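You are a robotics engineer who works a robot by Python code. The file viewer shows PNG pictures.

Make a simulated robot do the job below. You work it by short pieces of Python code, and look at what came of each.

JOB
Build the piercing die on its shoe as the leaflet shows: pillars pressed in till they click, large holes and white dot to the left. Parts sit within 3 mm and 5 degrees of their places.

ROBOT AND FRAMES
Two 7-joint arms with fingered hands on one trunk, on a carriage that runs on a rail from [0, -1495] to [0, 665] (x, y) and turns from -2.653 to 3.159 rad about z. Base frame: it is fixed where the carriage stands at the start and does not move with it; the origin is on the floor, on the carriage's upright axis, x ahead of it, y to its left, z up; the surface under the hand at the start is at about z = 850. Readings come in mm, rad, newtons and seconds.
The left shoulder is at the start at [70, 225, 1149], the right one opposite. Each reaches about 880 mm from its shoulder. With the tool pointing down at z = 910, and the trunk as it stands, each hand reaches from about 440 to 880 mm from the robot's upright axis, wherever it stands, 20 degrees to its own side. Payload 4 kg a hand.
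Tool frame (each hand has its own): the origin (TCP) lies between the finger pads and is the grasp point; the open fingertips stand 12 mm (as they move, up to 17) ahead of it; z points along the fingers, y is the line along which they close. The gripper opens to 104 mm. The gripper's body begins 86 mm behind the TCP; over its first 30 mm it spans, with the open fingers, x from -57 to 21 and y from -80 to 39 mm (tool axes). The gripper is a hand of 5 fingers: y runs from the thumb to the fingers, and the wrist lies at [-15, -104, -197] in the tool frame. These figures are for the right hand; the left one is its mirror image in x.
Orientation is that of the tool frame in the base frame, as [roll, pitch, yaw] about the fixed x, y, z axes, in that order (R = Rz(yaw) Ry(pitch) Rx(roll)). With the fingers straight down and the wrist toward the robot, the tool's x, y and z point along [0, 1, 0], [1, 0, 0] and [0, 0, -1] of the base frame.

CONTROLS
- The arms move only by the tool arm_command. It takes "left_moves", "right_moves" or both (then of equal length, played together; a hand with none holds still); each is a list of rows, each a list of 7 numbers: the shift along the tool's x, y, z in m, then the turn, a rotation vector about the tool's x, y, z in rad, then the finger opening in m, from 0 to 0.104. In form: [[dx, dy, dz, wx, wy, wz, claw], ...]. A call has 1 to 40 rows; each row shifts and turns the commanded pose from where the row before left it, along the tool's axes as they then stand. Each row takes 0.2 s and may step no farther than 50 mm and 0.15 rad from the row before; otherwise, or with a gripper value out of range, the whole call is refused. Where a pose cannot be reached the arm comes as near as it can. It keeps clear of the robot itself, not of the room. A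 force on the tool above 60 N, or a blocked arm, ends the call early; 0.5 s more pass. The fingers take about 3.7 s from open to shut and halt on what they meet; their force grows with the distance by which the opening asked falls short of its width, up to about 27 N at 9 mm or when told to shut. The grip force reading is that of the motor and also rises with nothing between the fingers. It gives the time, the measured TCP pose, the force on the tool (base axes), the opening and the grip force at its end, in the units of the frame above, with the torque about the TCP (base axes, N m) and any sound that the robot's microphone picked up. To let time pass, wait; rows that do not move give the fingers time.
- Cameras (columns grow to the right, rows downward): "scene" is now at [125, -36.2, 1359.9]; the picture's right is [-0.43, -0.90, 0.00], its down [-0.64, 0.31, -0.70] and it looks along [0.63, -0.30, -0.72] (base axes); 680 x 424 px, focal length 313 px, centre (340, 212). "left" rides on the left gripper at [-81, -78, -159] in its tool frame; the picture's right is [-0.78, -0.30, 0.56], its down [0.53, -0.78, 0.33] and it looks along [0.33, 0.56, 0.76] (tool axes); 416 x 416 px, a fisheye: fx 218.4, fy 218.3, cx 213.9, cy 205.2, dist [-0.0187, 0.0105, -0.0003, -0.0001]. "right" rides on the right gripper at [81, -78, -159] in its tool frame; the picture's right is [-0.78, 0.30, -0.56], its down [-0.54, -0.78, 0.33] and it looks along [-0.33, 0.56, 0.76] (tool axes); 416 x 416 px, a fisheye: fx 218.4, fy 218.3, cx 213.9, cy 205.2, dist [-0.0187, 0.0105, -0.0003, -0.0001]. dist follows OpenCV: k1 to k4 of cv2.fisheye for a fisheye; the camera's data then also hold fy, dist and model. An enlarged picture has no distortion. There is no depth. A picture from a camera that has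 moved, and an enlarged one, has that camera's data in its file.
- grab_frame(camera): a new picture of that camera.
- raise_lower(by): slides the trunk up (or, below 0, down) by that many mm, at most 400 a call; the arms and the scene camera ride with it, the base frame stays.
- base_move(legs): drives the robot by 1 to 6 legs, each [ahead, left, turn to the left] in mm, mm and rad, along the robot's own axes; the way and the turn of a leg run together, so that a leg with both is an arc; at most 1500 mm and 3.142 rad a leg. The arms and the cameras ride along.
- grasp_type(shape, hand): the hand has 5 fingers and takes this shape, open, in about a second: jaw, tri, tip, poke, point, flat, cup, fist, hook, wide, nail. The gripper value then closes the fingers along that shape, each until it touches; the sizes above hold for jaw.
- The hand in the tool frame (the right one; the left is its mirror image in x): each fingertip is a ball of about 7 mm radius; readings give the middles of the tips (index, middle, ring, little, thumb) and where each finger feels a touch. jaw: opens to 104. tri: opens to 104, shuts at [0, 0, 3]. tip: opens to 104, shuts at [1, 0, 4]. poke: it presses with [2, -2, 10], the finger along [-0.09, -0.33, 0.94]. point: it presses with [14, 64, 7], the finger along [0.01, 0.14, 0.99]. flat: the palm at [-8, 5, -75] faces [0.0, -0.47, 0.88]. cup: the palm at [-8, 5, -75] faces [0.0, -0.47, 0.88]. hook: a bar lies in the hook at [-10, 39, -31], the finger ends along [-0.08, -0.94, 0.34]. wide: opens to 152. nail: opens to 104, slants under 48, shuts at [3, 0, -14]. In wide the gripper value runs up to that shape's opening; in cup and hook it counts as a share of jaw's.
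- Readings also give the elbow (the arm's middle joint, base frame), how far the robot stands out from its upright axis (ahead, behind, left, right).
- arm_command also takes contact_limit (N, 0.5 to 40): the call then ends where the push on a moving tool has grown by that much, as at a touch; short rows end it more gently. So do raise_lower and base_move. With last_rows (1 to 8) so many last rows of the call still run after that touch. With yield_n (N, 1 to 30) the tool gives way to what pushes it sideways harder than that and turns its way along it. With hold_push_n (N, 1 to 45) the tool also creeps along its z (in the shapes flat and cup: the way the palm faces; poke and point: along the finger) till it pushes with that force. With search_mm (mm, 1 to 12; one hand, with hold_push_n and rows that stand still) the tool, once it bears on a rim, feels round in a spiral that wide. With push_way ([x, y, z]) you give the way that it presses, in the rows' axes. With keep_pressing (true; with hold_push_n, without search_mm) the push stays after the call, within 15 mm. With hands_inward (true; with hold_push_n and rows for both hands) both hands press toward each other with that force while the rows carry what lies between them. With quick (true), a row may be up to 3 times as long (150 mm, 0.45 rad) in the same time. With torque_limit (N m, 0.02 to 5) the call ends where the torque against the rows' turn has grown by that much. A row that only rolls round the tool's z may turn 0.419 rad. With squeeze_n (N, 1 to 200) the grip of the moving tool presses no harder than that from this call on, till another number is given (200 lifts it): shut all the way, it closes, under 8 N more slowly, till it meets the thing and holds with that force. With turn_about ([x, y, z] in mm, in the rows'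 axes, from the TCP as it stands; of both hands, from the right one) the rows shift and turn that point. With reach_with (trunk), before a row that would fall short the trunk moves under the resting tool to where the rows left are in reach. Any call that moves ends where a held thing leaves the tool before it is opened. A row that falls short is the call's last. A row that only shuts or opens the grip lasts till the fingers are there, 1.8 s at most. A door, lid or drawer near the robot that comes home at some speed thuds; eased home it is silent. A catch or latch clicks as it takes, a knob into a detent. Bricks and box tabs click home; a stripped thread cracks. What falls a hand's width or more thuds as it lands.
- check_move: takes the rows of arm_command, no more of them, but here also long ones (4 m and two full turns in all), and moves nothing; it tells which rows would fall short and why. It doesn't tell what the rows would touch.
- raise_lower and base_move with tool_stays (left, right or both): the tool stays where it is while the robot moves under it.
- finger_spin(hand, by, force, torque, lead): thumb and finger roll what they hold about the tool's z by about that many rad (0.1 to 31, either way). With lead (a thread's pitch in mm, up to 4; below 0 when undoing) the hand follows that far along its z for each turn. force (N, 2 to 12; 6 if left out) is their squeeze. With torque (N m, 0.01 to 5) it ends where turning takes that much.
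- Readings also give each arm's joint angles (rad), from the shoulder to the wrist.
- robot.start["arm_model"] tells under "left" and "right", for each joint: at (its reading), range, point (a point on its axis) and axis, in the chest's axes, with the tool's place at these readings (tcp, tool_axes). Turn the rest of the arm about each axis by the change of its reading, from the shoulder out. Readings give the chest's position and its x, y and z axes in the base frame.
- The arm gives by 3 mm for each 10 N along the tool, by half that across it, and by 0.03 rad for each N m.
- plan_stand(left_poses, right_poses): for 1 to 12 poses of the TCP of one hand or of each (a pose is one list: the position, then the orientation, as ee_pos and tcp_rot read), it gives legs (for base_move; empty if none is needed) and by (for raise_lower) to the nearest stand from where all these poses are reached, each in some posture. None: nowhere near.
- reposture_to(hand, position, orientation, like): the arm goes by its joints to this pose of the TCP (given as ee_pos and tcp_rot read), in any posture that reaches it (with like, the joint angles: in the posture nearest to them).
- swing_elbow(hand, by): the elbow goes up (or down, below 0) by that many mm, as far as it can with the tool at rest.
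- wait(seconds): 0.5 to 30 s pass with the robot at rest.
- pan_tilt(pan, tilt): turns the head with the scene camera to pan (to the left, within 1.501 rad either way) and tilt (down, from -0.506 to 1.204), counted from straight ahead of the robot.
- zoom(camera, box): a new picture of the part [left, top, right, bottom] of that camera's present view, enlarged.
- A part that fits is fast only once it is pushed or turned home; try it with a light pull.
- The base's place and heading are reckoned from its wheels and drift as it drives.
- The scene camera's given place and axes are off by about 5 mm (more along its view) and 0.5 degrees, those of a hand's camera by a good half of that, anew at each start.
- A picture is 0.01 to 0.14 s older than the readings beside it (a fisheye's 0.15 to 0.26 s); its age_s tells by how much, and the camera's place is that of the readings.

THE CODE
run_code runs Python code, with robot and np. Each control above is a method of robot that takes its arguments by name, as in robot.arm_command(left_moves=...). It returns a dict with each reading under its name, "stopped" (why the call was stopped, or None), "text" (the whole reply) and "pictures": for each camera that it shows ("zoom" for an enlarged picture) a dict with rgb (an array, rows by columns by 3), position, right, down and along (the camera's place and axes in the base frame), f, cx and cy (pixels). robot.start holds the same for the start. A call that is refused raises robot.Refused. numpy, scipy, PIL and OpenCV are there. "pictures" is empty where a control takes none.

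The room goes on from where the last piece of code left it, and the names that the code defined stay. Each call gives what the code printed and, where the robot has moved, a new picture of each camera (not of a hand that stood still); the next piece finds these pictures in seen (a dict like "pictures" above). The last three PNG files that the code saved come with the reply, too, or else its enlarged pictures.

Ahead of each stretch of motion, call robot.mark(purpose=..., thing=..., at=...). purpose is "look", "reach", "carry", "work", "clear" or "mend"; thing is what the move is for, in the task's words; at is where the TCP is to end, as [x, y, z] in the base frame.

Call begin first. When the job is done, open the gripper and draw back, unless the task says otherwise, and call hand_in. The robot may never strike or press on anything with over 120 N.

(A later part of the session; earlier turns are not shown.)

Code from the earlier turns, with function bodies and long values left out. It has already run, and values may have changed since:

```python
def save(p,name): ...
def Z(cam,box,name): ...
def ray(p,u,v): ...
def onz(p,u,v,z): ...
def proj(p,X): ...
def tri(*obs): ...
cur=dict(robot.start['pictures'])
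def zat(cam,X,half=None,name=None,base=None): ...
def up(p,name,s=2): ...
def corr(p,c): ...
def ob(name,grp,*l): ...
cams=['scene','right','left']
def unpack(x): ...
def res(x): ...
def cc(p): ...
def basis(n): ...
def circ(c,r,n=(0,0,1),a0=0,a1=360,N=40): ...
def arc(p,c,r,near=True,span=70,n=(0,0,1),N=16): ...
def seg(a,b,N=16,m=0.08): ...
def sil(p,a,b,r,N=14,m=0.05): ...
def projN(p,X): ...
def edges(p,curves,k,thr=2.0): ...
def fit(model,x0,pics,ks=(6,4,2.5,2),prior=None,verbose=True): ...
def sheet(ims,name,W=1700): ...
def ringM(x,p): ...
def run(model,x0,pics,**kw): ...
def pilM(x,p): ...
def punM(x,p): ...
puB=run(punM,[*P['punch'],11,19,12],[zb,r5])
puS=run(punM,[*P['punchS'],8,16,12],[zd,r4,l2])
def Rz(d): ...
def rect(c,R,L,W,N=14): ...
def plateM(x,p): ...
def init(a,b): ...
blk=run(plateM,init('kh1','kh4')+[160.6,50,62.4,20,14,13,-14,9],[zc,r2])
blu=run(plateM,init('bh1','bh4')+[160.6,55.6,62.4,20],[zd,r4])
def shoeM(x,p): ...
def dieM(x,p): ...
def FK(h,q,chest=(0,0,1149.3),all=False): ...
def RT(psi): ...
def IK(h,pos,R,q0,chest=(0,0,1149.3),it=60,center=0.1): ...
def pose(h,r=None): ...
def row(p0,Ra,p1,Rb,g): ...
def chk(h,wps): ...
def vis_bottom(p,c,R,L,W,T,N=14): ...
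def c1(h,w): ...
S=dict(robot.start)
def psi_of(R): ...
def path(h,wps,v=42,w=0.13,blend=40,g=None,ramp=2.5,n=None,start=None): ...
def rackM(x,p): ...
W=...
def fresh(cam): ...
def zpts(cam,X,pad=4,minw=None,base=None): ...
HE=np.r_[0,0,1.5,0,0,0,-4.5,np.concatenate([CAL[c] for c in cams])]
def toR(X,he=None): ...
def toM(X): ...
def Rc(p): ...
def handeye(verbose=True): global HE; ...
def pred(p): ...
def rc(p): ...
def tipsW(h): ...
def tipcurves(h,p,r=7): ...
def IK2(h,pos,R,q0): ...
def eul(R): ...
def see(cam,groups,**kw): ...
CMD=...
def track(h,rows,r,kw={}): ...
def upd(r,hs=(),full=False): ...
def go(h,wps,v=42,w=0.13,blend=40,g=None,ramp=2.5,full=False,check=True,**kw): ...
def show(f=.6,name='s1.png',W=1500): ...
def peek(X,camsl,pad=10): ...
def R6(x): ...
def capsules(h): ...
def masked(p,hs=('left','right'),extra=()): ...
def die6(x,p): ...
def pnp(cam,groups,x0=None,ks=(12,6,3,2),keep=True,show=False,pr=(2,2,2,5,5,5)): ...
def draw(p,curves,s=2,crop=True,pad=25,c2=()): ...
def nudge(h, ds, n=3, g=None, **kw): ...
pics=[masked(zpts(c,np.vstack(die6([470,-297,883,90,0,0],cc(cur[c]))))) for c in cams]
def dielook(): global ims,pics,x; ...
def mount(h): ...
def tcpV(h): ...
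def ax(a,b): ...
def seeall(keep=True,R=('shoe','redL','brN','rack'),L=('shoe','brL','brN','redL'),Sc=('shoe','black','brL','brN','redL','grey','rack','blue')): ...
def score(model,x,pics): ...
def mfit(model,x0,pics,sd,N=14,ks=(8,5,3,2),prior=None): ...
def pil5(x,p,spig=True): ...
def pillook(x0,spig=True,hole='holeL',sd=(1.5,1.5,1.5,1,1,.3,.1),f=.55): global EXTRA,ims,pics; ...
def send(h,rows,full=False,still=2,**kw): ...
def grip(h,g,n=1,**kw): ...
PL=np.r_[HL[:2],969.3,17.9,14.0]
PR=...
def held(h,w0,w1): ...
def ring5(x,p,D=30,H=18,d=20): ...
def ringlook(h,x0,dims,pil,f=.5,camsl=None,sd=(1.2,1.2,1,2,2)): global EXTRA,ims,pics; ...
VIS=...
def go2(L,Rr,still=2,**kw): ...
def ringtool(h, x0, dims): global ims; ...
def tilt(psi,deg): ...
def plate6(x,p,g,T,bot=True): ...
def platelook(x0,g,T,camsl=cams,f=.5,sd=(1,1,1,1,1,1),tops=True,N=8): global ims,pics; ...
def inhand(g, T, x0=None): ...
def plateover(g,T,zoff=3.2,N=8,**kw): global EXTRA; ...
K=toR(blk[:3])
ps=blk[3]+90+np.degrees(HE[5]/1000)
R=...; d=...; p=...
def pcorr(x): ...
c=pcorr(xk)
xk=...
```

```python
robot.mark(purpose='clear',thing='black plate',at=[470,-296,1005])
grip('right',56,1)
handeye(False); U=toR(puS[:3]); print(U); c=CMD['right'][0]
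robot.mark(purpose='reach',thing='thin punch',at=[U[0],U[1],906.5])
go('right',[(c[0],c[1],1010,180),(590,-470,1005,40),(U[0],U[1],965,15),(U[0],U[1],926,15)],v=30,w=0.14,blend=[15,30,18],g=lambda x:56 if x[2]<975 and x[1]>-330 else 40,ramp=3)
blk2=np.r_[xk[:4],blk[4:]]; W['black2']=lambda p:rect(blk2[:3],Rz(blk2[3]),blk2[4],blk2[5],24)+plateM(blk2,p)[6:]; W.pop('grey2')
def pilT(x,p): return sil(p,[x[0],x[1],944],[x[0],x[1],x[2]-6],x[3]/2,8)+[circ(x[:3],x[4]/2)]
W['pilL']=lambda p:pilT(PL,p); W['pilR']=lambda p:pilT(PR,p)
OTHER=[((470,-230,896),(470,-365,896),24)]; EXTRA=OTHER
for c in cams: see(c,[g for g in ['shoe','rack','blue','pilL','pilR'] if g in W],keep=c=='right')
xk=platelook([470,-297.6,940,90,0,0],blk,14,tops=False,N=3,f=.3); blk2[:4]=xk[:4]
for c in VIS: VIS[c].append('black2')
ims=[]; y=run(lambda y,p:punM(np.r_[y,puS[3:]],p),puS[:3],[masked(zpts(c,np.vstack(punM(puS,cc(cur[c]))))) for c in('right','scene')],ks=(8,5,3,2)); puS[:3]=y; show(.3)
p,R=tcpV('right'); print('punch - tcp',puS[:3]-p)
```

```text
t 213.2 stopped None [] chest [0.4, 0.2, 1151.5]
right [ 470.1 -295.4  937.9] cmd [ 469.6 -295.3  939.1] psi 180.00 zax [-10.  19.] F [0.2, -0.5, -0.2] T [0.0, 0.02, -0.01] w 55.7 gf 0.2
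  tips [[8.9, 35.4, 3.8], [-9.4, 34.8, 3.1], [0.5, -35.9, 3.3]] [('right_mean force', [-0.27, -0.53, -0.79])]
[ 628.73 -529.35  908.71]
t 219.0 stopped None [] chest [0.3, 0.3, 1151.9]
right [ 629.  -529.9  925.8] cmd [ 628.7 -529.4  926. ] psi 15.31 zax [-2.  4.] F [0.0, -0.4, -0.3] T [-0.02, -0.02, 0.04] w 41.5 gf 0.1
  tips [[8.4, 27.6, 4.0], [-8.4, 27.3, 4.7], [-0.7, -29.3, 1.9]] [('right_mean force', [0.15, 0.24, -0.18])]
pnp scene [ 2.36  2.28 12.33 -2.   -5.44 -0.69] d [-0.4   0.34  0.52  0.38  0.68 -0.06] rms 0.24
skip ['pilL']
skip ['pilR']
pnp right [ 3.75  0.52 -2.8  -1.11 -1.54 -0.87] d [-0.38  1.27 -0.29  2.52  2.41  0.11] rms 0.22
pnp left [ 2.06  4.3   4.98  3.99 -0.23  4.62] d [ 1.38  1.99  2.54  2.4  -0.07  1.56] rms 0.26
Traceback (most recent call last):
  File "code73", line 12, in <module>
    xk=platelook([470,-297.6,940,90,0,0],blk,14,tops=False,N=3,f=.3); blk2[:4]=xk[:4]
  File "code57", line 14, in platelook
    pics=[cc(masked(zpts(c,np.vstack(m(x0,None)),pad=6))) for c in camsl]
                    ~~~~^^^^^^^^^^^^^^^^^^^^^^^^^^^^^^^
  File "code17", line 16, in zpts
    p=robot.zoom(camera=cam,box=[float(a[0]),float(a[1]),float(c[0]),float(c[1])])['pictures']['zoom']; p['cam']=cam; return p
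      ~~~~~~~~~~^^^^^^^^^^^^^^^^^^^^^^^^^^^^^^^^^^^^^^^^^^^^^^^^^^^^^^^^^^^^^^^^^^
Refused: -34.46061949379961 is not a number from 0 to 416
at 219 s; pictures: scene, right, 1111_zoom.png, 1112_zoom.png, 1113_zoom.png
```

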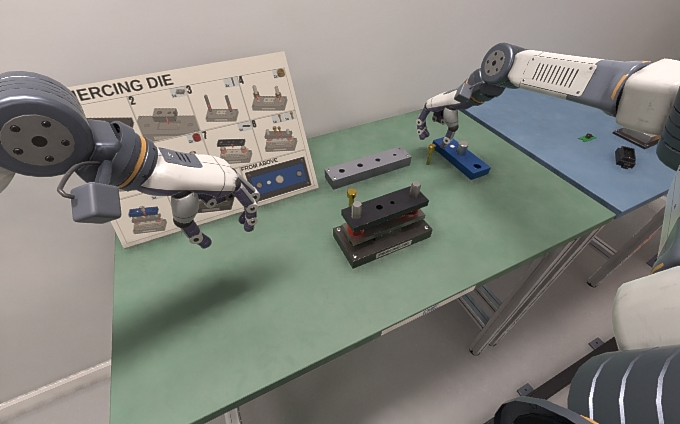

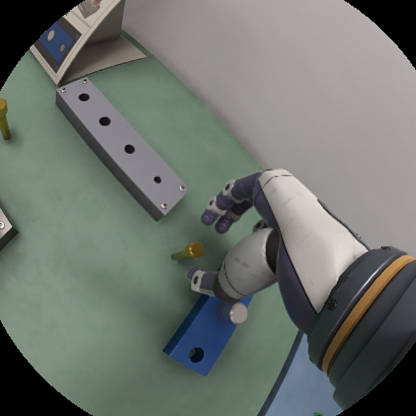

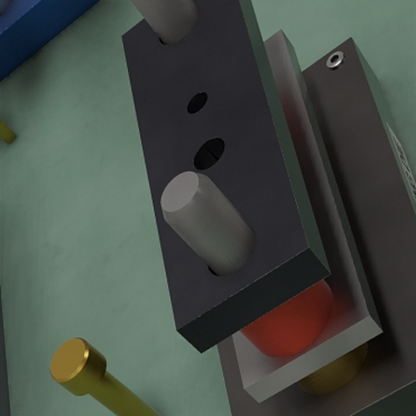

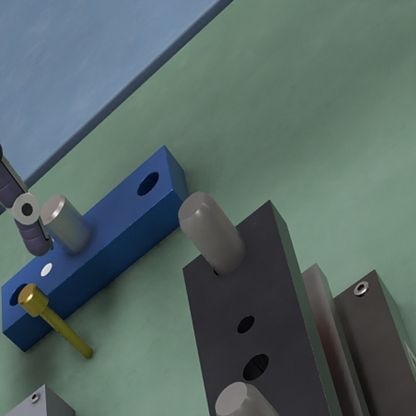

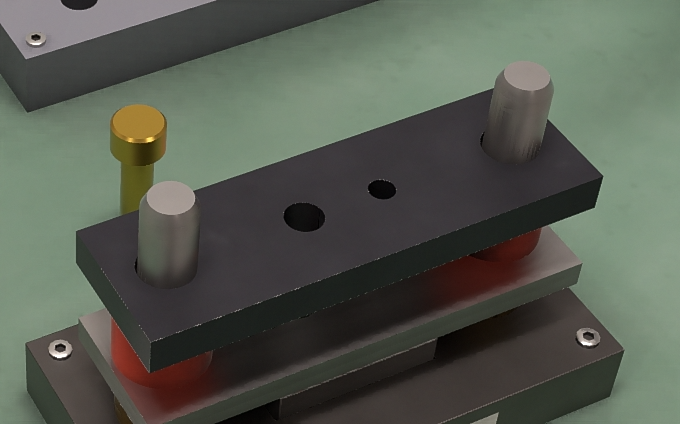

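```python
xk=platelook([470,-297.6,940,90,0,0],blk,14,['scene','left'],tops=False,N=3,f=.3); blk2[:4]=xk[:4]
for c in VIS: VIS[c].append('black2')
ims=[]; y=run(lambda y,p:punM(np.r_[y,puS[3:]],p),puS[:3],[masked(zpts(c,np.vstack(punM(puS,cc(cur[c]))))) for c in('right','scene')],ks=(8,5,3,2)); puS[:3]=y; show(.4)
p,R=tcpV('right'); print('punch - tcp',puS[:3]-p, toR(puS[:3])-pose('right')[0])
```

```text
297 [ 470.37 -297.35  940.14   90.02    0.03   -0.27]
297 [ 470.37 -297.35  940.14   90.02    0.03   -0.27]
fit [ 628.36 -531.78  907.91] rms 0.45 sd [0.05 0.04 0.08]
punch - tcp [ -0.64   1.34 -17.04] [ -0.55   0.74 -16.82]
at 219 s; pictures: s1.png
```

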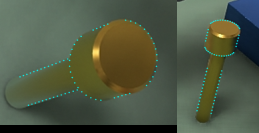

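```python
nudge('right',[(-0.2,1.2,-8),(-0.2,1.2,-18.8)],n=[2,3],g=30)
see('right',['rack','blue','shoe'],keep=False)
p,R=tcpV('right'); d=puS[:3]-p; dt=R.T@d; print('punch in tool',dt)
if abs(dt[0])>0.9 or abs(dt[1]+.5)>1.2 or abs(d[2]-2)>1.2:
    nudge('right',[(d[0]+.4,d[1],d[2]-2)],n=2,g=25,squeeze_n=4)
    see('right',['rack','blue','shoe'],keep=False); p,R=tcpV('right'); d=puS[:3]-p; dt=R.T@d; print('punch in tool',dt)
if abs(dt[0])<1.5 and abs(dt[1]+.5)<2: grip('right',0,2,squeeze_n=4)
ims=[];peek(np.vstack([toM(tipsW('right')[[0,1,4]]),puS[:3]-[0,0,58]]),['right','scene'],pad=8);show(.35)
```

```text
t 220.5 stopped None [] chest [0.4, 0.3, 1151.9]
right [ 627.7 -528.3  908.3] cmd [ 628.5 -528.2  907.2] psi 15.42 zax [-3.  2.] F [-0.9, 0.3, 0.2] T [-0.02, 0.02, 0.01] w 29.3 gf 0.0
  tips [[8.3, 21.9, 4.8], [-8.6, 21.8, 4.0], [-0.1, -23.3, 2.9]] [('right_mean force', [0.64, 0.02, 0.16])]
pnp right [ 4.92 -0.24 -1.33 -3.08 -2.84 -0.43] d [0.85 0.49 1.12 0.56 1.11 0.56] rms 0.21
punch in tool [-0.12  0.34 -1.38]
t 222.3 stopped None [] chest [0.4, 0.3, 1151.9]
right [ 627.6 -528.3  908.5] cmd [ 628.5 -528.2  907.2] psi 15.42 zax [-3.  2.] F [-1.2, 0.4, -0.3] T [-0.01, 0.02, -0.01] w 6.9 gf 3.5
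  tips [[9.8, 10.3, 3.7], [-7.3, 10.5, 3.9], [0.2, -13.9, 2.9]] [('right_mean force', [-0.18, 0.01, 0.04]), ('right_touch', [[4.4, 6.0, 4.2], [-5.4, 6.4, 4.2], None, None, [0.2, -8.1, 3.8]])]
at 222 s; pictures: scene, right, s1.png
```

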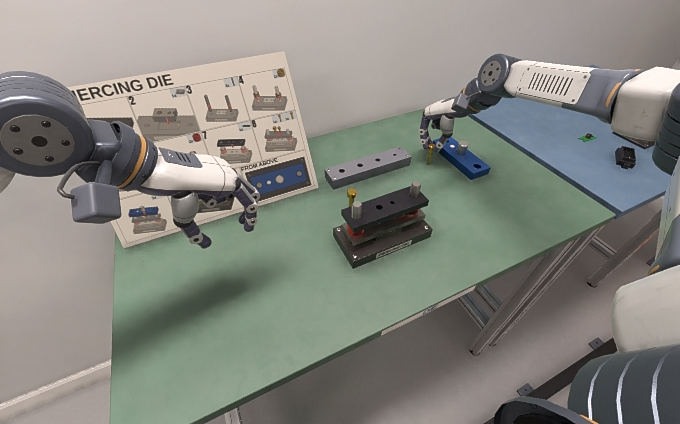

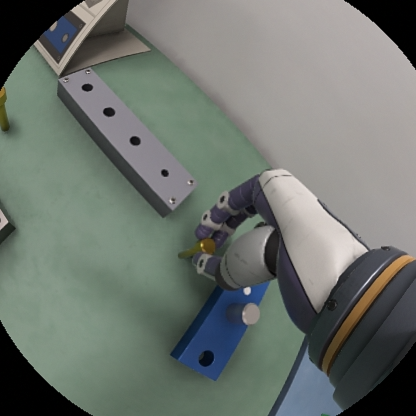

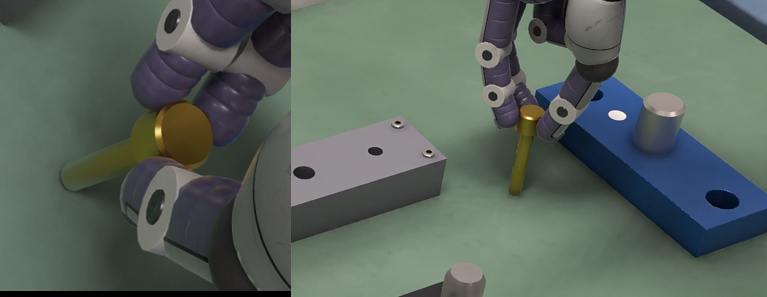

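```python
e=Rz(blk2[3])[:,0]; HB=blk2[:3]+e*14.07; HS=blk2[:3]-e*14.05; T=toR(HS); print(HB,HS,T)
def pun5(x,p,g,L=59.8,tip=True):
    t=np.array(x[:3]); n=ax(x[3],x[4]); z=t-L*n
    o=[circ(t,g[4]/2-1,n,N=24),arc(p,t-12.3*n,g[4]/2,n=n)]
    if tip: o+=sil(p,z+1.5*n,t-21*n,g[3]/2,24,0.02)+[arc(p,z+.6*n,g[3]/2-.2,n=n,span=55,N=10)]
    return o
def punlook(g,hole,x0=None,f=.5,N=14,sd=(1.2,1.2,1,2,2)):
    global ims,pics,EXTRA
    p=toM(pose('right')[0]); x0=np.array([p[0],p[1],p[2]+1.5,0,0] if x0 is None else x0,float)
    EXTRA=OTHER+[(x0[:3],x0[:3]-[0,0,55],9)]
    for c in cams: see(c,[g_ for g_ in ['shoe','rack','blue','pilL','pilR','black2'] if g_ in W],keep=False)
    m=lambda x,p:pun5(x,p,g); hc=[circ(hole,g[3]/2+.5)]
    pics=[cc(zpts(c,np.vstack(m(x0,cc(cur[c]))+hc),pad=8)) for c in cams]
    x=mfit(m,x0,pics,sd,N=N,ks=(10,6,3,2)); ims=[draw(p,m(x,p),c2=hc,pad=15) for p in pics]; show(f)
    print('tip - hole',x[:3]-59.8*ax(*x[3:5])-hole,'head - hole',x[:3]-hole); return x
robot.mark(purpose='carry',thing='thin punch',at=[T[0],T[1],953])
go('right',[(628.5,-528.2,990,15),(550,-350,1028,3),(T[0],T[1],1028,0),(T[0],T[1],1009,0)],v=26,blend=[35,40,9],ramp=3,squeeze_n=5,still=3)
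xq=punlook(puS,HS)
```

```text
[ 470.37 -283.28  940.14] [ 470.38 -311.4   940.14] [ 470.82 -310.    941.26]
t 226.5 stopped None [] chest [1.1, -0.1, 1148.6]
right [ 471.  -309.4 1010.1] cmd [ 470.8 -310.  1009. ] psi 0.41 zax [-8.  4.] F [0.1, -0.3, 0.1] T [0.0, 0.0, 0.01] w 6.0 gf 4.9
  tips [[9.8, 10.3, 3.7], [-7.3, 10.5, 3.9], [-1.1, -12.9, 2.5]] [('right_mean force', [0.13, -0.04, -0.42]), ('right_touch', [[5.1, 6.8, 3.8], [-4.3, 7.1, 4.4], None, None, [-0.4, -8.2, 2.6]])]
pnp scene [ 2.36  2.37 12.07 -1.9  -5.51 -0.63] d [-0.41  0.42  0.26  0.48  0.62 -0.  ] rms 0.27
pnp right [ 3.95 -0.66 -3.56 -1.75 -6.03 -1.16] d [ 0.48  0.94 -0.69  1.74 -1.95 -0.34] rms 0.26
pnp left [ 2.39  4.12  4.82  4.28 -0.54  4.05] d [ 1.71  1.81  2.38  2.69 -0.39  0.99] rms 0.27
174 [ 471.16 -311.38 1008.88    0.38    1.31]
174 [ 471.16 -311.37 1008.88    0.37    1.31]
tip - hole [ 0.39 -1.35  8.96] head - hole [ 0.78  0.02 68.74]
at 227 s; pictures: scene, right, s1.png
```

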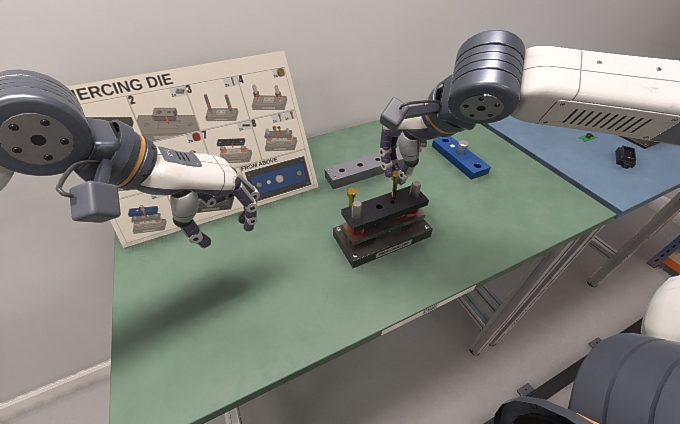

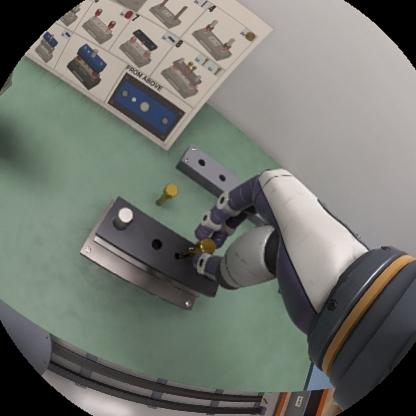

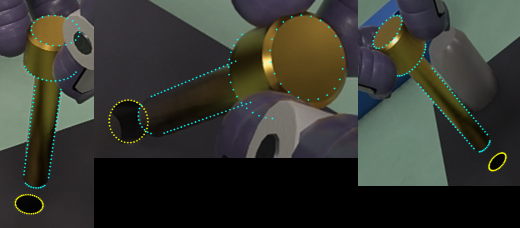

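```python
def punch_in(g,hole,xq):
    tip=xq[:3]-59.8*ax(*xq[3:5])-hole; d=hole-xq[:3]
    nudge('right',[(d[0],d[1],2.5-tip[2],0,xq[4],-xq[3])],n=4)
    xq=punlook(g,hole,[hole[0],hole[1],hole[2]+62.3,0,0],sd=(1,1,.7,1,1),N=10); tip=xq[:3]-59.8*ax(*xq[3:5])-hole
    if np.hypot(*tip[:2])<1.3 and tip[2]>.8:
        k=0.8; z0=S['right_ee_pos'][2]
        nudge('right',[(-k*tip[0],-k*tip[1],min(0,1.2-tip[2])),(-k*tip[0],-k*tip[1],-tip[2]-7)],n=[2,6],contact_limit=2.5)
        if S['stopped']: upd(robot.wait(seconds=0.5),['right'])
        xq=punlook(g,hole,[hole[0],hole[1],xq[2]+S['right_ee_pos'][2]-z0,0,0],sd=(1,1,.7,1,1),N=10)
    return xq
xq=punch_in(puS,HS,xq)
```

```text
t 227.8 stopped None [] chest [1.1, 0.0, 1148.6]
right [ 469.8 -310.  1003.6] cmd [ 470.  -310.  1002.5] psi 0.36 zax [-2. 18.] F [-0.6, 0.0, -1.2] T [-0.03, -0.03, 0.0] w 6.0 gf 5.3
  tips [[9.8, 10.3, 3.7], [-7.3, 10.5, 3.9], [-1.1, -12.9, 2.5]] [('right_mean force', [-0.1, -0.54, -0.29]), ('right_touch', [[4.8, 6.8, 3.6], [-5.6, 6.5, 4.2], None, None, [0.0, -8.2, 2.8]])]
pnp scene [ 2.31  2.18 12.25 -2.09 -5.32 -0.67] d [-0.45  0.23  0.43  0.29  0.81 -0.04] rms 0.27
pnp right [ 4.35 -0.99 -2.74 -0.92 -5.8   0.09] d [ 0.88  0.59  0.13  2.54 -1.74  0.92] rms 0.25
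pnp left [ 2.14  4.01  4.86  4.2  -0.09  4.01] d [1.47 1.7  2.43 2.62 0.07 0.95] rms 0.26
178 [ 470.29 -312.06 1003.34   -0.07    0.37]
178 [ 470.29 -312.06 1003.34   -0.07    0.37]
tip - hole [-0.01 -1.05  3.4 ] head - hole [-0.08 -0.66 63.2 ]
t 230.2 stopped None [] chest [1.0, 0.0, 1148.6]
right [ 470.4 -309.   992.2] cmd [ 470.  -309.2  992.1] psi 0.36 zax [-2. 18.] F [-0.8, 0.1, -0.3] T [-0.02, 0.01, -0.02] w 5.0 gf 5.2
  tips [[9.8, 10.3, 3.7], [-9.7, 10.1, 5.6], [-0.2, -12.7, 2.9]] [('right_mean force', [-0.13, -0.11, -0.31]), ('right_touch', [[5.1, 6.2, 3.1], [-5.4, 7.2, 5.5], None, None, [-1.8, -7.0, 3.4]])]
pnp scene [ 2.4   2.21 12.17 -2.03 -5.47 -0.57] d [-0.36  0.26  0.36  0.35  0.66  0.06] rms 0.29
pnp right [ 4.54 -0.92 -2.84 -3.09 -5.72  0.1 ] d [ 1.09  0.65 -0.02  0.38 -1.65  0.94] rms 0.28
pnp left [1.91 4.28 4.91 4.57 0.59 3.19] d [1.24 1.97 2.48 2.98 0.75 0.13] rms 0.28
161 [ 471.41 -312.84  991.75    1.23   -0.96]
161 [ 471.41 -312.84  991.75    1.22   -0.96]
tip - hole [-0.25 -0.44 -8.16] head - hole [ 1.03 -1.44 51.61]
at 230 s; pictures: scene, right, s1.png
```

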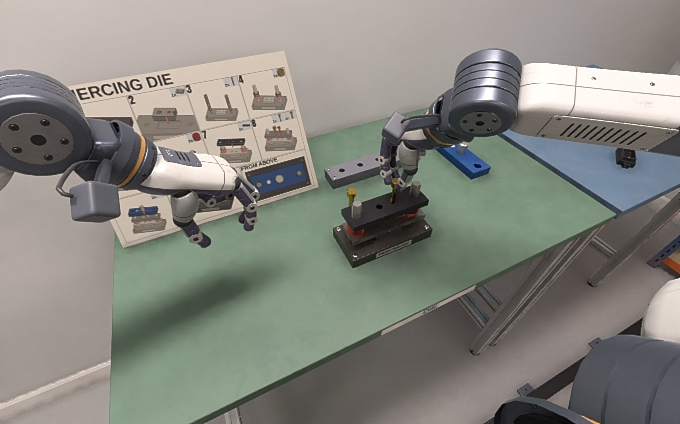

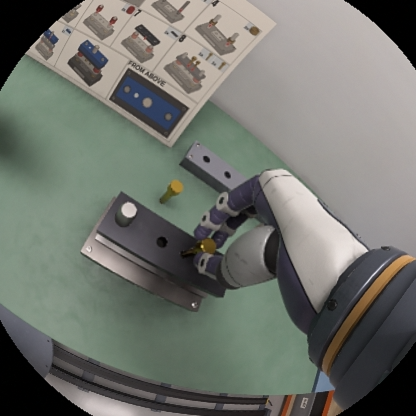

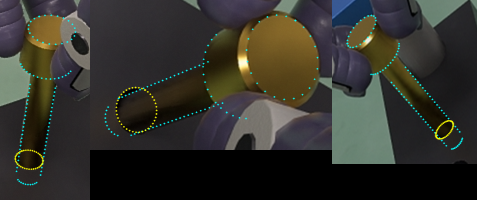

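```python
def headlook(g,hole,z,f=.4):
    global ims,EXTRA
    x0=np.array([hole[0],hole[1],z,0,0]); EXTRA=OTHER+[(x0[:3],hole,11)]
    for c in cams: see(c,[g_ for g_ in ['shoe','rack','blue','pilL','pilR','black2'] if g_ in W],keep=False)
    m=lambda x,p:pun5(x,p,g,tip=False)
    pics=[cc(zpts(c,np.vstack(m(x0,cc(cur[c]))),pad=8)) for c in cams]
    x=mfit(m,x0,pics,(.7,.7,1.2,.5,.5),N=8,ks=(10,6,3,2),prior=[9,9,9,.6,.6]); ims=[draw(p,m(x,p),pad=45) for p in pics]; show(f); print('head - hole',x[:3]-hole); return x
z0=S['right_ee_pos'][2]
nudge('right',[(-1.0,1.2,-7),(-1.0,1.2,-27),(-1.0,1.2,-40)],n=[3,6,8],contact_limit=3)
if S['stopped']: upd(robot.wait(seconds=0.5),['right'])
xq=headlook(puS,HS,xq[2]+S['right_ee_pos'][2]-z0)
```

```text
t 234.2 stopped None [] chest [1.2, -0.1, 1148.6]
right [ 469.4 -308.8  954.2] cmd [ 469.  -308.   952.1] psi 0.36 zax [-2. 18.] F [1.5, -1.2, 1.2] T [-0.04, -0.02, 0.01] w 8.1 gf 5.0
  tips [[9.8, 10.3, 3.7], [-9.5, 10.2, 3.3], [-0.1, -13.1, 2.6]] [('right_mean force', [1.76, -1.28, 0.58]), ('right_touch', [[5.4, 6.1, 4.9], [-5.1, 7.2, 4.5], None, None, [0.6, -9.2, 5.4]])]
pnp scene [ 2.51  1.73 11.85 -2.63 -5.78 -0.6 ] d [-0.26 -0.21  0.04 -0.25  0.35  0.03] rms 0.31
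pnp right [ 2.86 -1.11 -2.19 -0.07 -2.61 -0.36] d [-0.51  0.42  0.49  3.4   1.46  0.47] rms 0.41
pnp left [ 2.3   4.05  5.06  3.97 -0.64  4.51] d [ 1.62  1.74  2.62  2.39 -0.48  1.45] rms 0.37
78 [ 469.12 -310.47  954.08   -0.37    1.17]
78 [ 469.12 -310.48  954.08   -0.4     1.11]
head - hole [-1.26  0.92 13.94]
at 234 s; pictures: scene, right, s1.png
```

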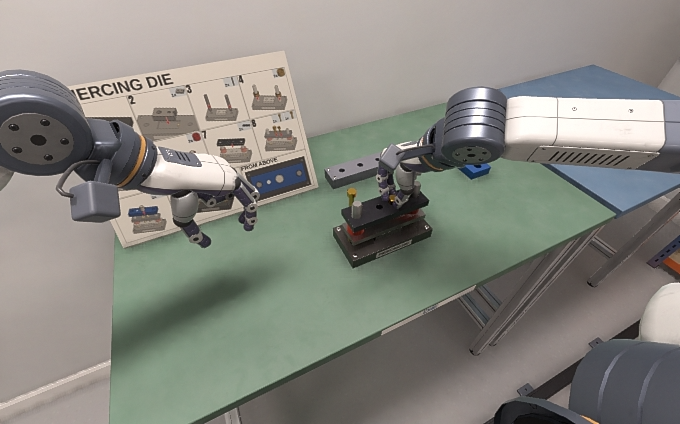

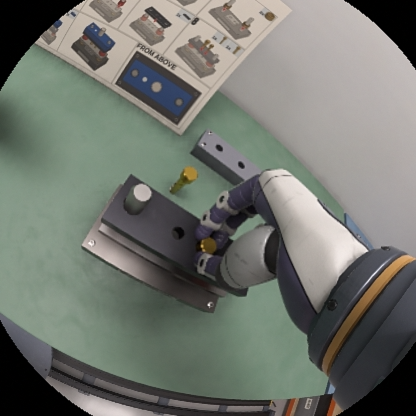

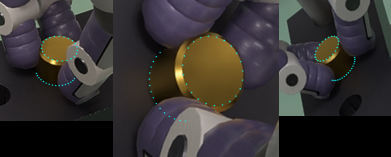

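```python
robot.mark(purpose='clear',thing='thin punch',at=[470,-309,990])
grip('right',26,1)
U=toR(puB[:3]); c=CMD['right'][0]
robot.mark(purpose='reach',thing='thick punch',at=[U[0],U[1],907.5])
go('right',[(c[0]+.5,c[1],992,0),(U[0],U[1],985,15),(U[0],U[1],926,15)],v=26,blend=[18,25],g=lambda x:26 if x[2]<965 and x[0]<480 else 42,ramp=3)
xq=headlook(puS,HS,952.5); im0=ims[:1]
ims=[]; y=run(lambda y,p:punM(np.r_[y,puB[3:]],p),puB[:3],[masked(zpts(c,np.vstack(punM(puB,cc(cur[c]))))) for c in('right','scene','left')],ks=(8,5,3,2)); puB[:3]=y; ims+=im0; show(.35)
p,R=tcpV('right'); d=puB[:3]-p; print('punch - tcp',d, toR(puB[:3])-pose('right')[0])
```

```text
t 235.6 stopped None [] chest [1.0, 0.0, 1148.6]
right [ 467.9 -308.2  953.8] cmd [ 469.  -308.   952.1] psi 0.36 zax [-2. 18.] F [0.4, 0.0, 0.9] T [-0.01, -0.02, 0.0] w 28.4 gf 0.1
  tips [[8.0, 19.8, 4.5], [-8.6, 22.5, 4.3], [-0.5, -21.1, 3.7]] [('right_mean force', [0.5, -0.31, 0.69]), ('right_touch', [None, [-11.6, 22.3, 12.2], None, None, None])]
t 238.3 stopped None [] chest [-1.0, -0.0, 1150.8]
right [ 563.4 -272.7  925.8] cmd [ 564. -273.  926.] psi 15.31 zax [-4. -1.] F [-0.1, -0.3, 0.3] T [0.0, 0.02, -0.02] w 41.5 gf 0.0
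  tips [[8.1, 28.1, 3.8], [-7.4, 28.1, 3.8], [-0.2, -28.4, 3.0]] [('right_mean force', [-0.05, 0.18, 0.44])]
pnp scene [ 2.49  2.09 12.13 -2.23 -5.56 -0.79] d [-0.28  0.14  0.32  0.15  0.57 -0.16] rms 0.30
pnp right [ 2.19 -1.86 -1.92 -5.54 -2.34  0.38] d [-1.12 -0.18  0.64 -1.9   1.61  1.36] rms 0.36
pnp left [1.87 4.27 5.34 4.86 0.46 4.21] d [1.19 1.96 2.91 3.28 0.62 1.15] rms 0.35
84 [ 469.54 -310.64  952.48   -0.55    0.39]
84 [ 469.57 -310.62  952.48   -0.15    0.78]
head - hole [-0.83  0.75 12.34]
fit [ 564.12 -274.63  907.11] rms 0.5 sd [0.05 0.04 0.08]
punch - tcp [  0.89   0.55 -17.9 ] [  0.66  -0.53 -17.5 ]
at 238 s; pictures: scene, right, s1.png
```

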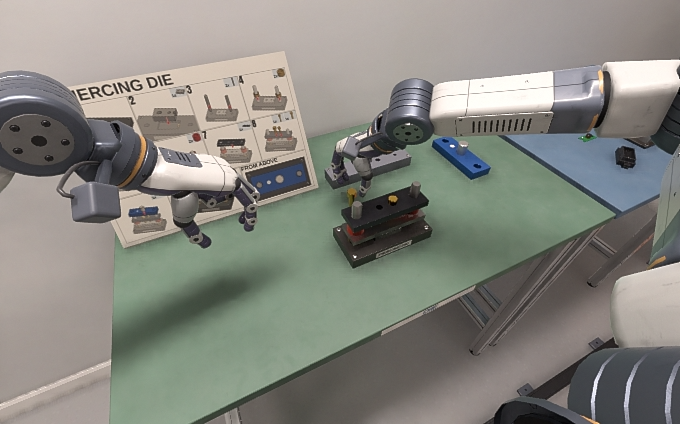

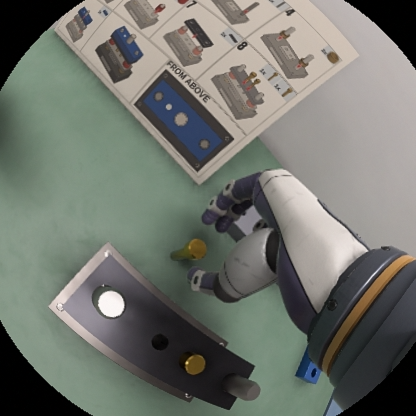

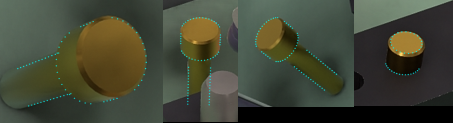

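```python
nudge('right',[(1.1,0.2,-8),(1.1,0.2,-19.2)],n=[2,3],g=33)
OTHER.append((HS,HS+[0,0,8],10)); EXTRA=OTHER
see('right',['rack','black2','shoe','pilL'],keep=False)
p,R=tcpV('right'); d=puB[:3]-p; dt=R.T@d; print('punch in tool',dt)
if abs(dt[0])>1.3 or abs(dt[1]+.5)>1.6 or abs(d[2]-1.6)>1.3:
    nudge('right',[(d[0]+.4,d[1],d[2]-1.6)],n=2,g=29,squeeze_n=4)
    see('right',['rack','black2','shoe','pilL'],keep=False); p,R=tcpV('right'); d=puB[:3]-p; dt=R.T@d; print('punch in tool',dt)
ims=[np.zeros((8,8,3),'uint8')];show(1)
if abs(dt[0])<1.8 and abs(dt[1]+.5)<2.2:
    grip('right',0,2,squeeze_n=4)
    if held('right',8,22):
        T=toR(HB); c=CMD['right'][0]
        robot.mark(purpose='carry',thing='thick punch',at=[T[0],T[1],953])
        go('right',[(c[0],c[1],1028,10),(T[0],T[1],1028,0),(T[0],T[1],1009,0)],v=26,blend=[35,9],ramp=3,squeeze_n=5,still=3)
        xq=punlook(puB,HB); i0=list(ims)
        xk=platelook([470,-297.6,940,90,0,0],blk,14,tops=False,N=2,f=.3); ims=i0; show(.5)
```

```text
t 239.8 stopped None [] chest [-0.9, -0.1, 1151.0]
right [ 565.3 -273.3  906.7] cmd [ 565.1 -272.8  906.8] psi 15.31 zax [-4. -1.] F [-0.4, -0.3, -0.3] T [-0.01, 0.01, -0.01] w 33.9 gf 0.0
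  tips [[8.4, 24.2, 4.3], [-8.9, 24.0, 4.1], [0.1, -23.8, 2.4]] [('right_mean force', [0.11, 0.08, -0.26])]
pnp right [ 3.02 -2.5  -2.3  -5.42 -8.97 -1.53] d [-0.27 -0.84  0.18 -1.78 -5.02 -0.55] rms 0.34
punch in tool [ 0.03 -0.9  -1.44]
t 241.6 stopped None [] chest [-1.0, -0.0, 1151.0]
right [ 565.2 -273.2  906.7] cmd [ 565.1 -272.8  906.8] psi 15.20 zax [-3. -1.] F [0.3, -0.7, 0.1] T [0.01, -0.03, 0.02] w 13.6 gf 2.5
  tips [[9.3, 13.2, 3.3], [-9.0, 13.8, 3.7], [0.5, -15.8, 2.9]] [('right_mean force', [-0.02, -0.06, 0.18]), ('right_touch', [[6.2, 9.8, 3.9], [-6.5, 7.3, 2.9], None, None, [-0.9, -9.7, 2.6]])]
t 244.7 stopped None [] chest [-0.8, -0.0, 1150.9]
right [ 470.8 -282.5 1009.1] cmd [ 470.8 -282.  1009. ] psi 0.53 zax [-7.  4.] F [0.0, -0.2, -0.7] T [0.02, 0.01, 0.0] w 13.2 gf 5.4
  tips [[9.4, 11.5, 3.5], [-8.9, 13.0, 3.3], [-0.1, -14.7, 3.4]] [('right_mean force', [-0.11, -0.27, -0.64]), ('right_touch', [[5.8, 8.9, 4.1], [-5.9, 7.4, 3.6], None, None, [0.0, -9.6, 3.2]])]
pnp scene [ 2.39  2.12 11.97 -2.11 -5.59 -0.63] d [-0.37  0.17  0.16  0.27  0.54 -0.  ] rms 0.31
pnp right [ 3.08 -1.69 -3.08 -3.05 -6.79  0.68] d [-0.31 -0.   -0.2   0.45 -2.71  1.51] rms 0.30
pnp left [ 2.08  3.92  4.41  3.83 -0.02  4.37] d [1.41 1.62 1.97 2.24 0.13 1.31] rms 0.29
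164 [ 471.53 -283.86 1010.55   -0.2     0.07]
164 [ 471.53 -283.86 1010.55   -0.19    0.07]
tip - hole [ 1.37 -0.66 10.61] head - hole [ 1.16 -0.58 70.41]
327 [ 469.91 -297.09  940.3    89.95    0.     -0.33]
327 [ 469.91 -297.09  940.3    89.95    0.     -0.32]
at 245 s; pictures: scene, right, s1.png
```

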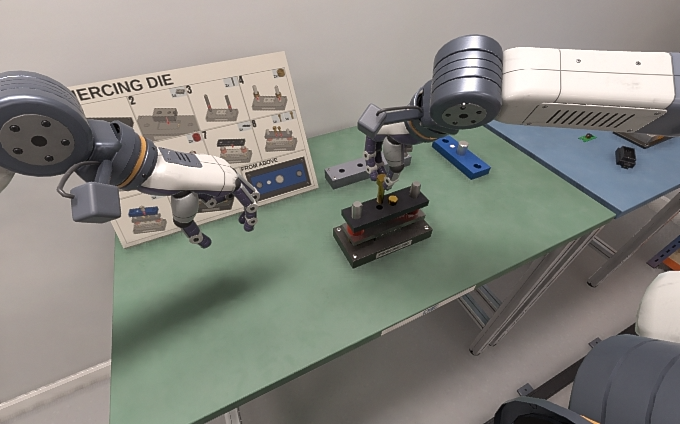

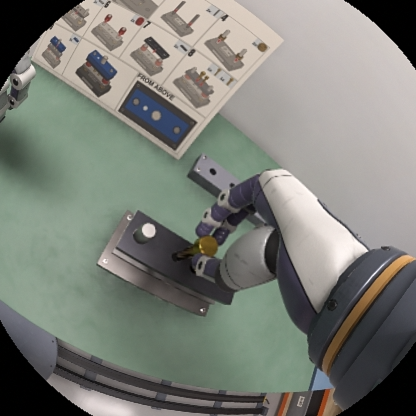

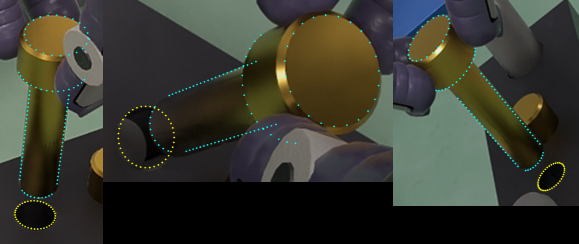

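```python
blk2[:4]=[469.8,-297.05,940.2,89.95]; e=Rz(blk2[3])[:,0]; HB=blk2[:3]+e*14.07; HS=blk2[:3]-e*14.05
xq=punch_in(puB,HB,xq)
```

```text
t 246.0 stopped None [] chest [-1.0, -0.1, 1150.9]
right [ 469.9 -281.3 1002.4] cmd [ 469.  -281.1 1000.9] psi 0.53 zax [-7.  4.] F [-0.3, 0.2, -1.2] T [-0.02, -0.01, 0.01] w 13.2 gf 5.1
  tips [[9.4, 11.5, 3.5], [-8.9, 13.0, 3.3], [-0.1, -14.7, 3.4]] [('right_mean force', [0.07, 0.32, -0.81]), ('right_touch', [[6.2, 9.0, 4.4], [-6.2, 7.6, 3.4], None, None, [0.8, -9.1, 3.2]])]
pnp scene [ 2.23  2.27 12.31 -2.08 -5.31 -0.66] d [-0.54  0.32  0.5   0.3   0.81 -0.03] rms 0.28
pnp right [ 3.58 -1.43 -3.24 -3.92 -6.44 -0.49] d [ 0.21  0.26 -0.38 -0.43 -2.36  0.34] rms 0.25
pnp left [ 2.33  4.32  5.03  4.33 -0.44  3.85] d [ 1.66  2.01  2.6   2.75 -0.29  0.79] rms 0.28
150 [ 470.84 -283.27 1002.55    0.16    0.36]
150 [ 470.91 -283.75 1002.3     0.02    0.01]
tip - hole [ 0.86 -0.67  2.55] head - hole [ 1.03 -0.29 62.35]
t 248.2 stopped None [] chest [-0.9, -0.1, 1150.9]
right [ 469.3 -281.2  993.9] cmd [ 468.4 -280.6  991.4] psi 0.53 zax [-7.  4.] F [0.1, -0.3, 0.0] T [0.0, 0.0, -0.01] w 11.0 gf 5.2
  tips [[9.4, 11.5, 3.5], [-8.4, 14.2, 4.4], [-0.6, -14.9, 2.1]] [('right_mean force', [0.14, 0.1, -0.72]), ('right_touch', [[5.4, 8.8, 3.8], [-5.8, 9.3, 4.1], None, None, [-1.0, -8.4, 3.0]])]
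pnp scene [ 2.19  2.26 12.3  -1.95 -5.29 -0.58] d [-0.58  0.32  0.49  0.43  0.84  0.05] rms 0.32
pnp right [ 3.52 -0.89 -3.8  -2.18 -4.96 -0.25] d [ 0.17  0.79 -0.99  1.31 -0.88  0.57] rms 0.35
pnp left [2.02 4.58 5.15 4.89 0.57 2.76] d [ 1.35  2.27  2.71  3.31  0.72 -0.3 ] rms 0.33
140 [ 469.69 -284.17  992.87    0.37   -0.49]
137 [ 469.7  -284.15  992.83   -0.64    0.5 ]
tip - hole [-0.51 -0.68 -7.13] head - hole [-0.12 -1.19 52.67]
at 248 s; pictures: scene, right, s1.png
```

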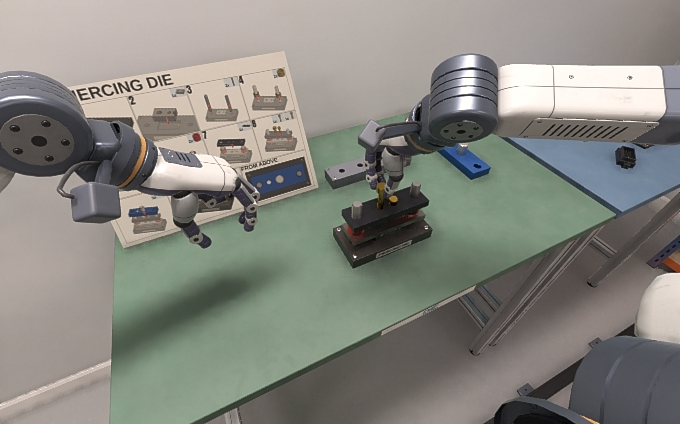

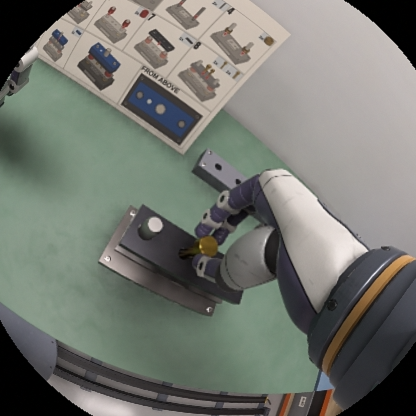

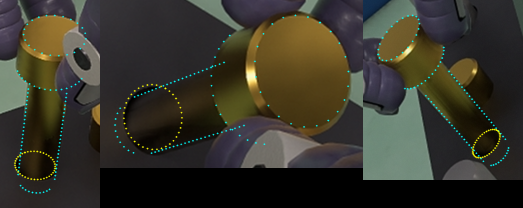

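```python
z0=S['right_ee_pos'][2]
nudge('right',[(0.2,0.7,-7),(0.3,0.7,-28),(0.3,0.7,-40.5)],n=[3,6,8],contact_limit=3)
if S['stopped']: upd(robot.wait(seconds=0.5),['right'])
xq=headlook(puB,HB,xq[2]+S['right_ee_pos'][2]-z0,f=.3)
def shank(x,p): return sil(p,[x[0],x[1],872],[x[0],x[1],x[2]-3],x[3]/2,10)+[circ(x[:3],x[4]/2)]
t,_=tri((cc(zpts('scene',[[610,-618,895]])),0,0),(cc(cur['left']),0,0)) if False else (None,None)
pz=[cc(zpts(c,[[610,-618,870],[610,-618,905]])) for c in('scene','left')]
sk=mfit(shank,[609.9,-618,900,26,22],pz,(.3,.3,2,1,1),N=8,prior=[.3,.3,9,9,9]); ims+=[draw(p,shank(sk,p)) for p in pz]; show(.3)
```

```text
t 252.3 stopped stopped in row 18 (right hand): the force on the tool changed by as much as was asked; the commanded pose now lies on the row's line, as far along as the tool got ["stopped in row 18 (right hand): the force on the tool changed by as much as was asked; the commanded pose now lies on the row's line, as far along as the tool got"] chest [-1.2, -0.0, 1150.9]
right [ 471.5 -280.5  954. ] cmd [ 471.5 -280.5  954. ] psi 0.47 zax [-8.  3.] F [0.4, 0.1, 0.6] T [0.01, 0.02, 0.01] w 11.6 gf 4.9
  tips [[9.4, 11.5, 3.5], [-8.3, 13.7, 3.1], [-0.3, -14.7, 4.2]] [('right_touch', [[6.3, 8.3, 4.1], [-6.3, 7.9, 3.7], None, None, [0.7, -11.1, 4.9]])]
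t 252.8 stopped None [] chest [-1.1, -0.0, 1150.9]
right [ 471.5 -280.6  954. ] cmd [ 471.5 -280.5  954. ] psi 0.47 zax [-8.  3.] F [0.0, 0.2, 0.6] T [-0.01, 0.02, 0.02] w 11.6 gf 5.1
  tips [[9.4, 11.5, 3.5], [-8.3, 13.7, 3.1], [-0.3, -14.7, 4.2]] [('right_mean force', [0.16, -0.44, 0.07]), ('right_touch', [[5.6, 7.8, 4.1], [-6.0, 7.4, 3.9], None, None, [1.3, -11.2, 5.1]])]
pnp scene [ 2.39  2.21 12.27 -2.04 -5.5  -0.53] d [-0.38  0.27  0.46  0.34  0.63  0.1 ] rms 0.29
pnp right [ 1.55 -0.83 -1.92 -1.58 -4.29 -0.19] d [-1.73  0.82  0.75  1.91 -0.21  0.64] rms 0.39
pnp left [2.06 4.09 4.91 4.13 0.36 3.46] d [1.38 1.78 2.47 2.54 0.52 0.4 ] rms 0.29
93 [ 469.93 -282.61  954.53   -0.52    0.63]
91 [ 469.93 -282.61  954.53   -0.41    0.61]
head - hole [ 0.12  0.37 14.33]
49 [ 609.61 -618.15  899.36   29.07   22.71]
49 [ 610.11 -618.02  901.19   25.74   21.57]
at 253 s; pictures: scene, right, s1.png
```

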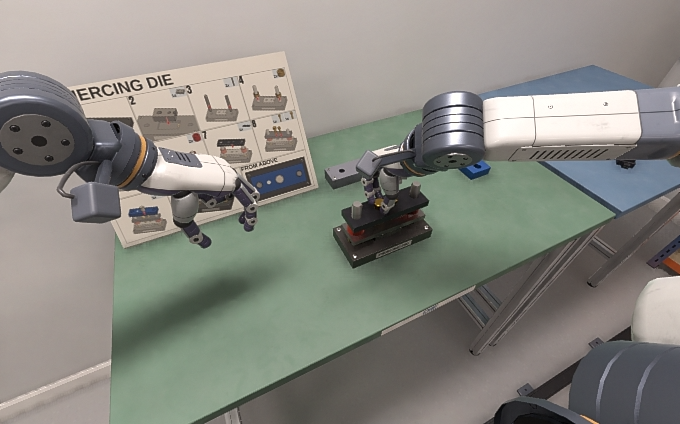

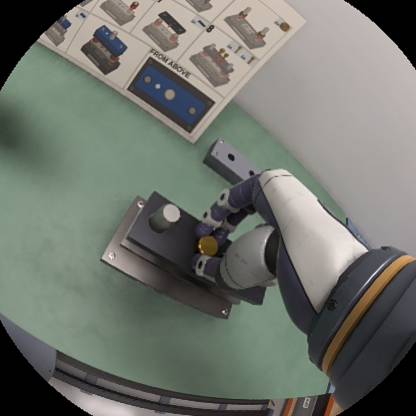

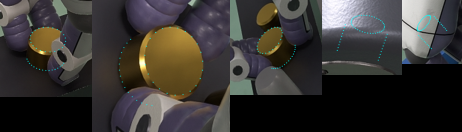

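```python
robot.mark(purpose='clear',thing='thick punch',at=[471,-281,1000])
grip('right',28,1)
U=toR(blu[:3]); c=CMD['right'][0]
robot.mark(purpose='reach',thing='blue top plate',at=[U[0],U[1],888])
go('right',[(c[0],c[1],1005,0),(590,-540,995,0),(U[0],U[1],950,0),(U[0],U[1],918,0)],v=30,blend=[18,35,15],g=lambda x:28 if x[2]<965 and x[0]<480 else 46,ramp=3)
OTHER.append((HB,HB+[0,0,8],12)); EXTRA=OTHER
for c in cams: see(c,['shoe','rack','blue'] if c=='right' else ['shoe','rack','blue','pilL','pilR','black2'],keep=c=='right')
ims=[]
for g,h in((puB,HB),(puS,HS)):
    m=lambda x,p:pun5(x,p,g,tip=False); x0=[h[0],h[1],952.5,0,0]; pz=[cc(zpts(c,np.vstack(m(x0,cc(cur[c]))),pad=8)) for c in('scene','left')]
    x=mfit(m,x0,pz,(.5,.5,1,.3,.3),N=5,prior=[9,9,9,.5,.5]); ims.append(draw(pz[0],m(x,pz[0]),pad=40))
pz=[cc(masked(zpts(c,[[610,-618,870],[610,-618,905]],pad=20))) for c in('scene','right')]
sk=mfit(shank,[609.9,-618,899,26,22],pz,(.3,.3,2,1,1),N=8,prior=[.3,.3,9,9,9]); ims+=[draw(p,shank(sk,p)) for p in pz]; show(.4)
p,R=tcpV('right'); d=blu[:3]-p; print('plate - tcp',d, toR(blu[:3])-pose('right')[0])
```

```text
t 254.2 stopped None [] chest [-1.0, -0.0, 1150.9]
right [ 471.7 -280.6  953.9] cmd [ 471.5 -280.5  954. ] psi 0.47 zax [-6.  1.] F [-0.1, 1.0, 0.8] T [-0.03, -0.01, -0.03] w 28.8 gf 0.0
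  tips [[8.4, 21.6, 3.5], [-8.1, 21.1, 4.5], [0.2, -21.8, 2.8]] [('right_mean force', [-0.03, 0.06, 0.37])]
t 258.4 stopped None [] chest [-1.1, -0.0, 1150.8]
right [ 608.3 -615.4  920.1] cmd [ 610.1 -615.1  918. ] psi -0.10 zax [ 2. -0.] F [-0.3, 0.7, -0.6] T [0.01, 0.02, -0.01] w 45.2 gf 0.2
  tips [[8.0, 30.7, 3.8], [-8.6, 28.9, 3.7], [0.1, -31.4, 3.3]] [('right_mean force', [-0.44, -0.52, 0.0])]
pnp scene [ 2.27  2.27 12.29 -1.99 -5.44 -0.68] d [-0.5   0.32  0.48  0.39  0.68 -0.05] rms 0.25
skip ['shoe']
pnp right [ 3.61 -0.89 -2.02 -3.37 -2.02 -1.69] d [-1.03 -0.06  0.08  0.13  2.05 -0.86] rms 0.23
pnp left [ 1.9   4.18  4.95  3.8  -0.1   4.9 ] d [1.22 1.87 2.51 2.22 0.05 1.84] rms 0.25
69 [ 470.34 -283.22  952.36   -0.07    0.4 ]
69 [ 470.34 -283.24  952.35   -0.17    0.18]
61 [ 469.35 -311.05  952.35   -0.09    0.56]
61 [ 469.35 -311.09  952.33   -0.21    0.3 ]
106 [ 609.67 -617.97  900.51   25.16   21.12]
106 [ 609.67 -617.96  900.52   25.15   21.12]
plate - tcp [  1.77   0.4  -49.34] [  1.83   0.3  -48.98]
at 258 s; pictures: scene, right, s1.png
```

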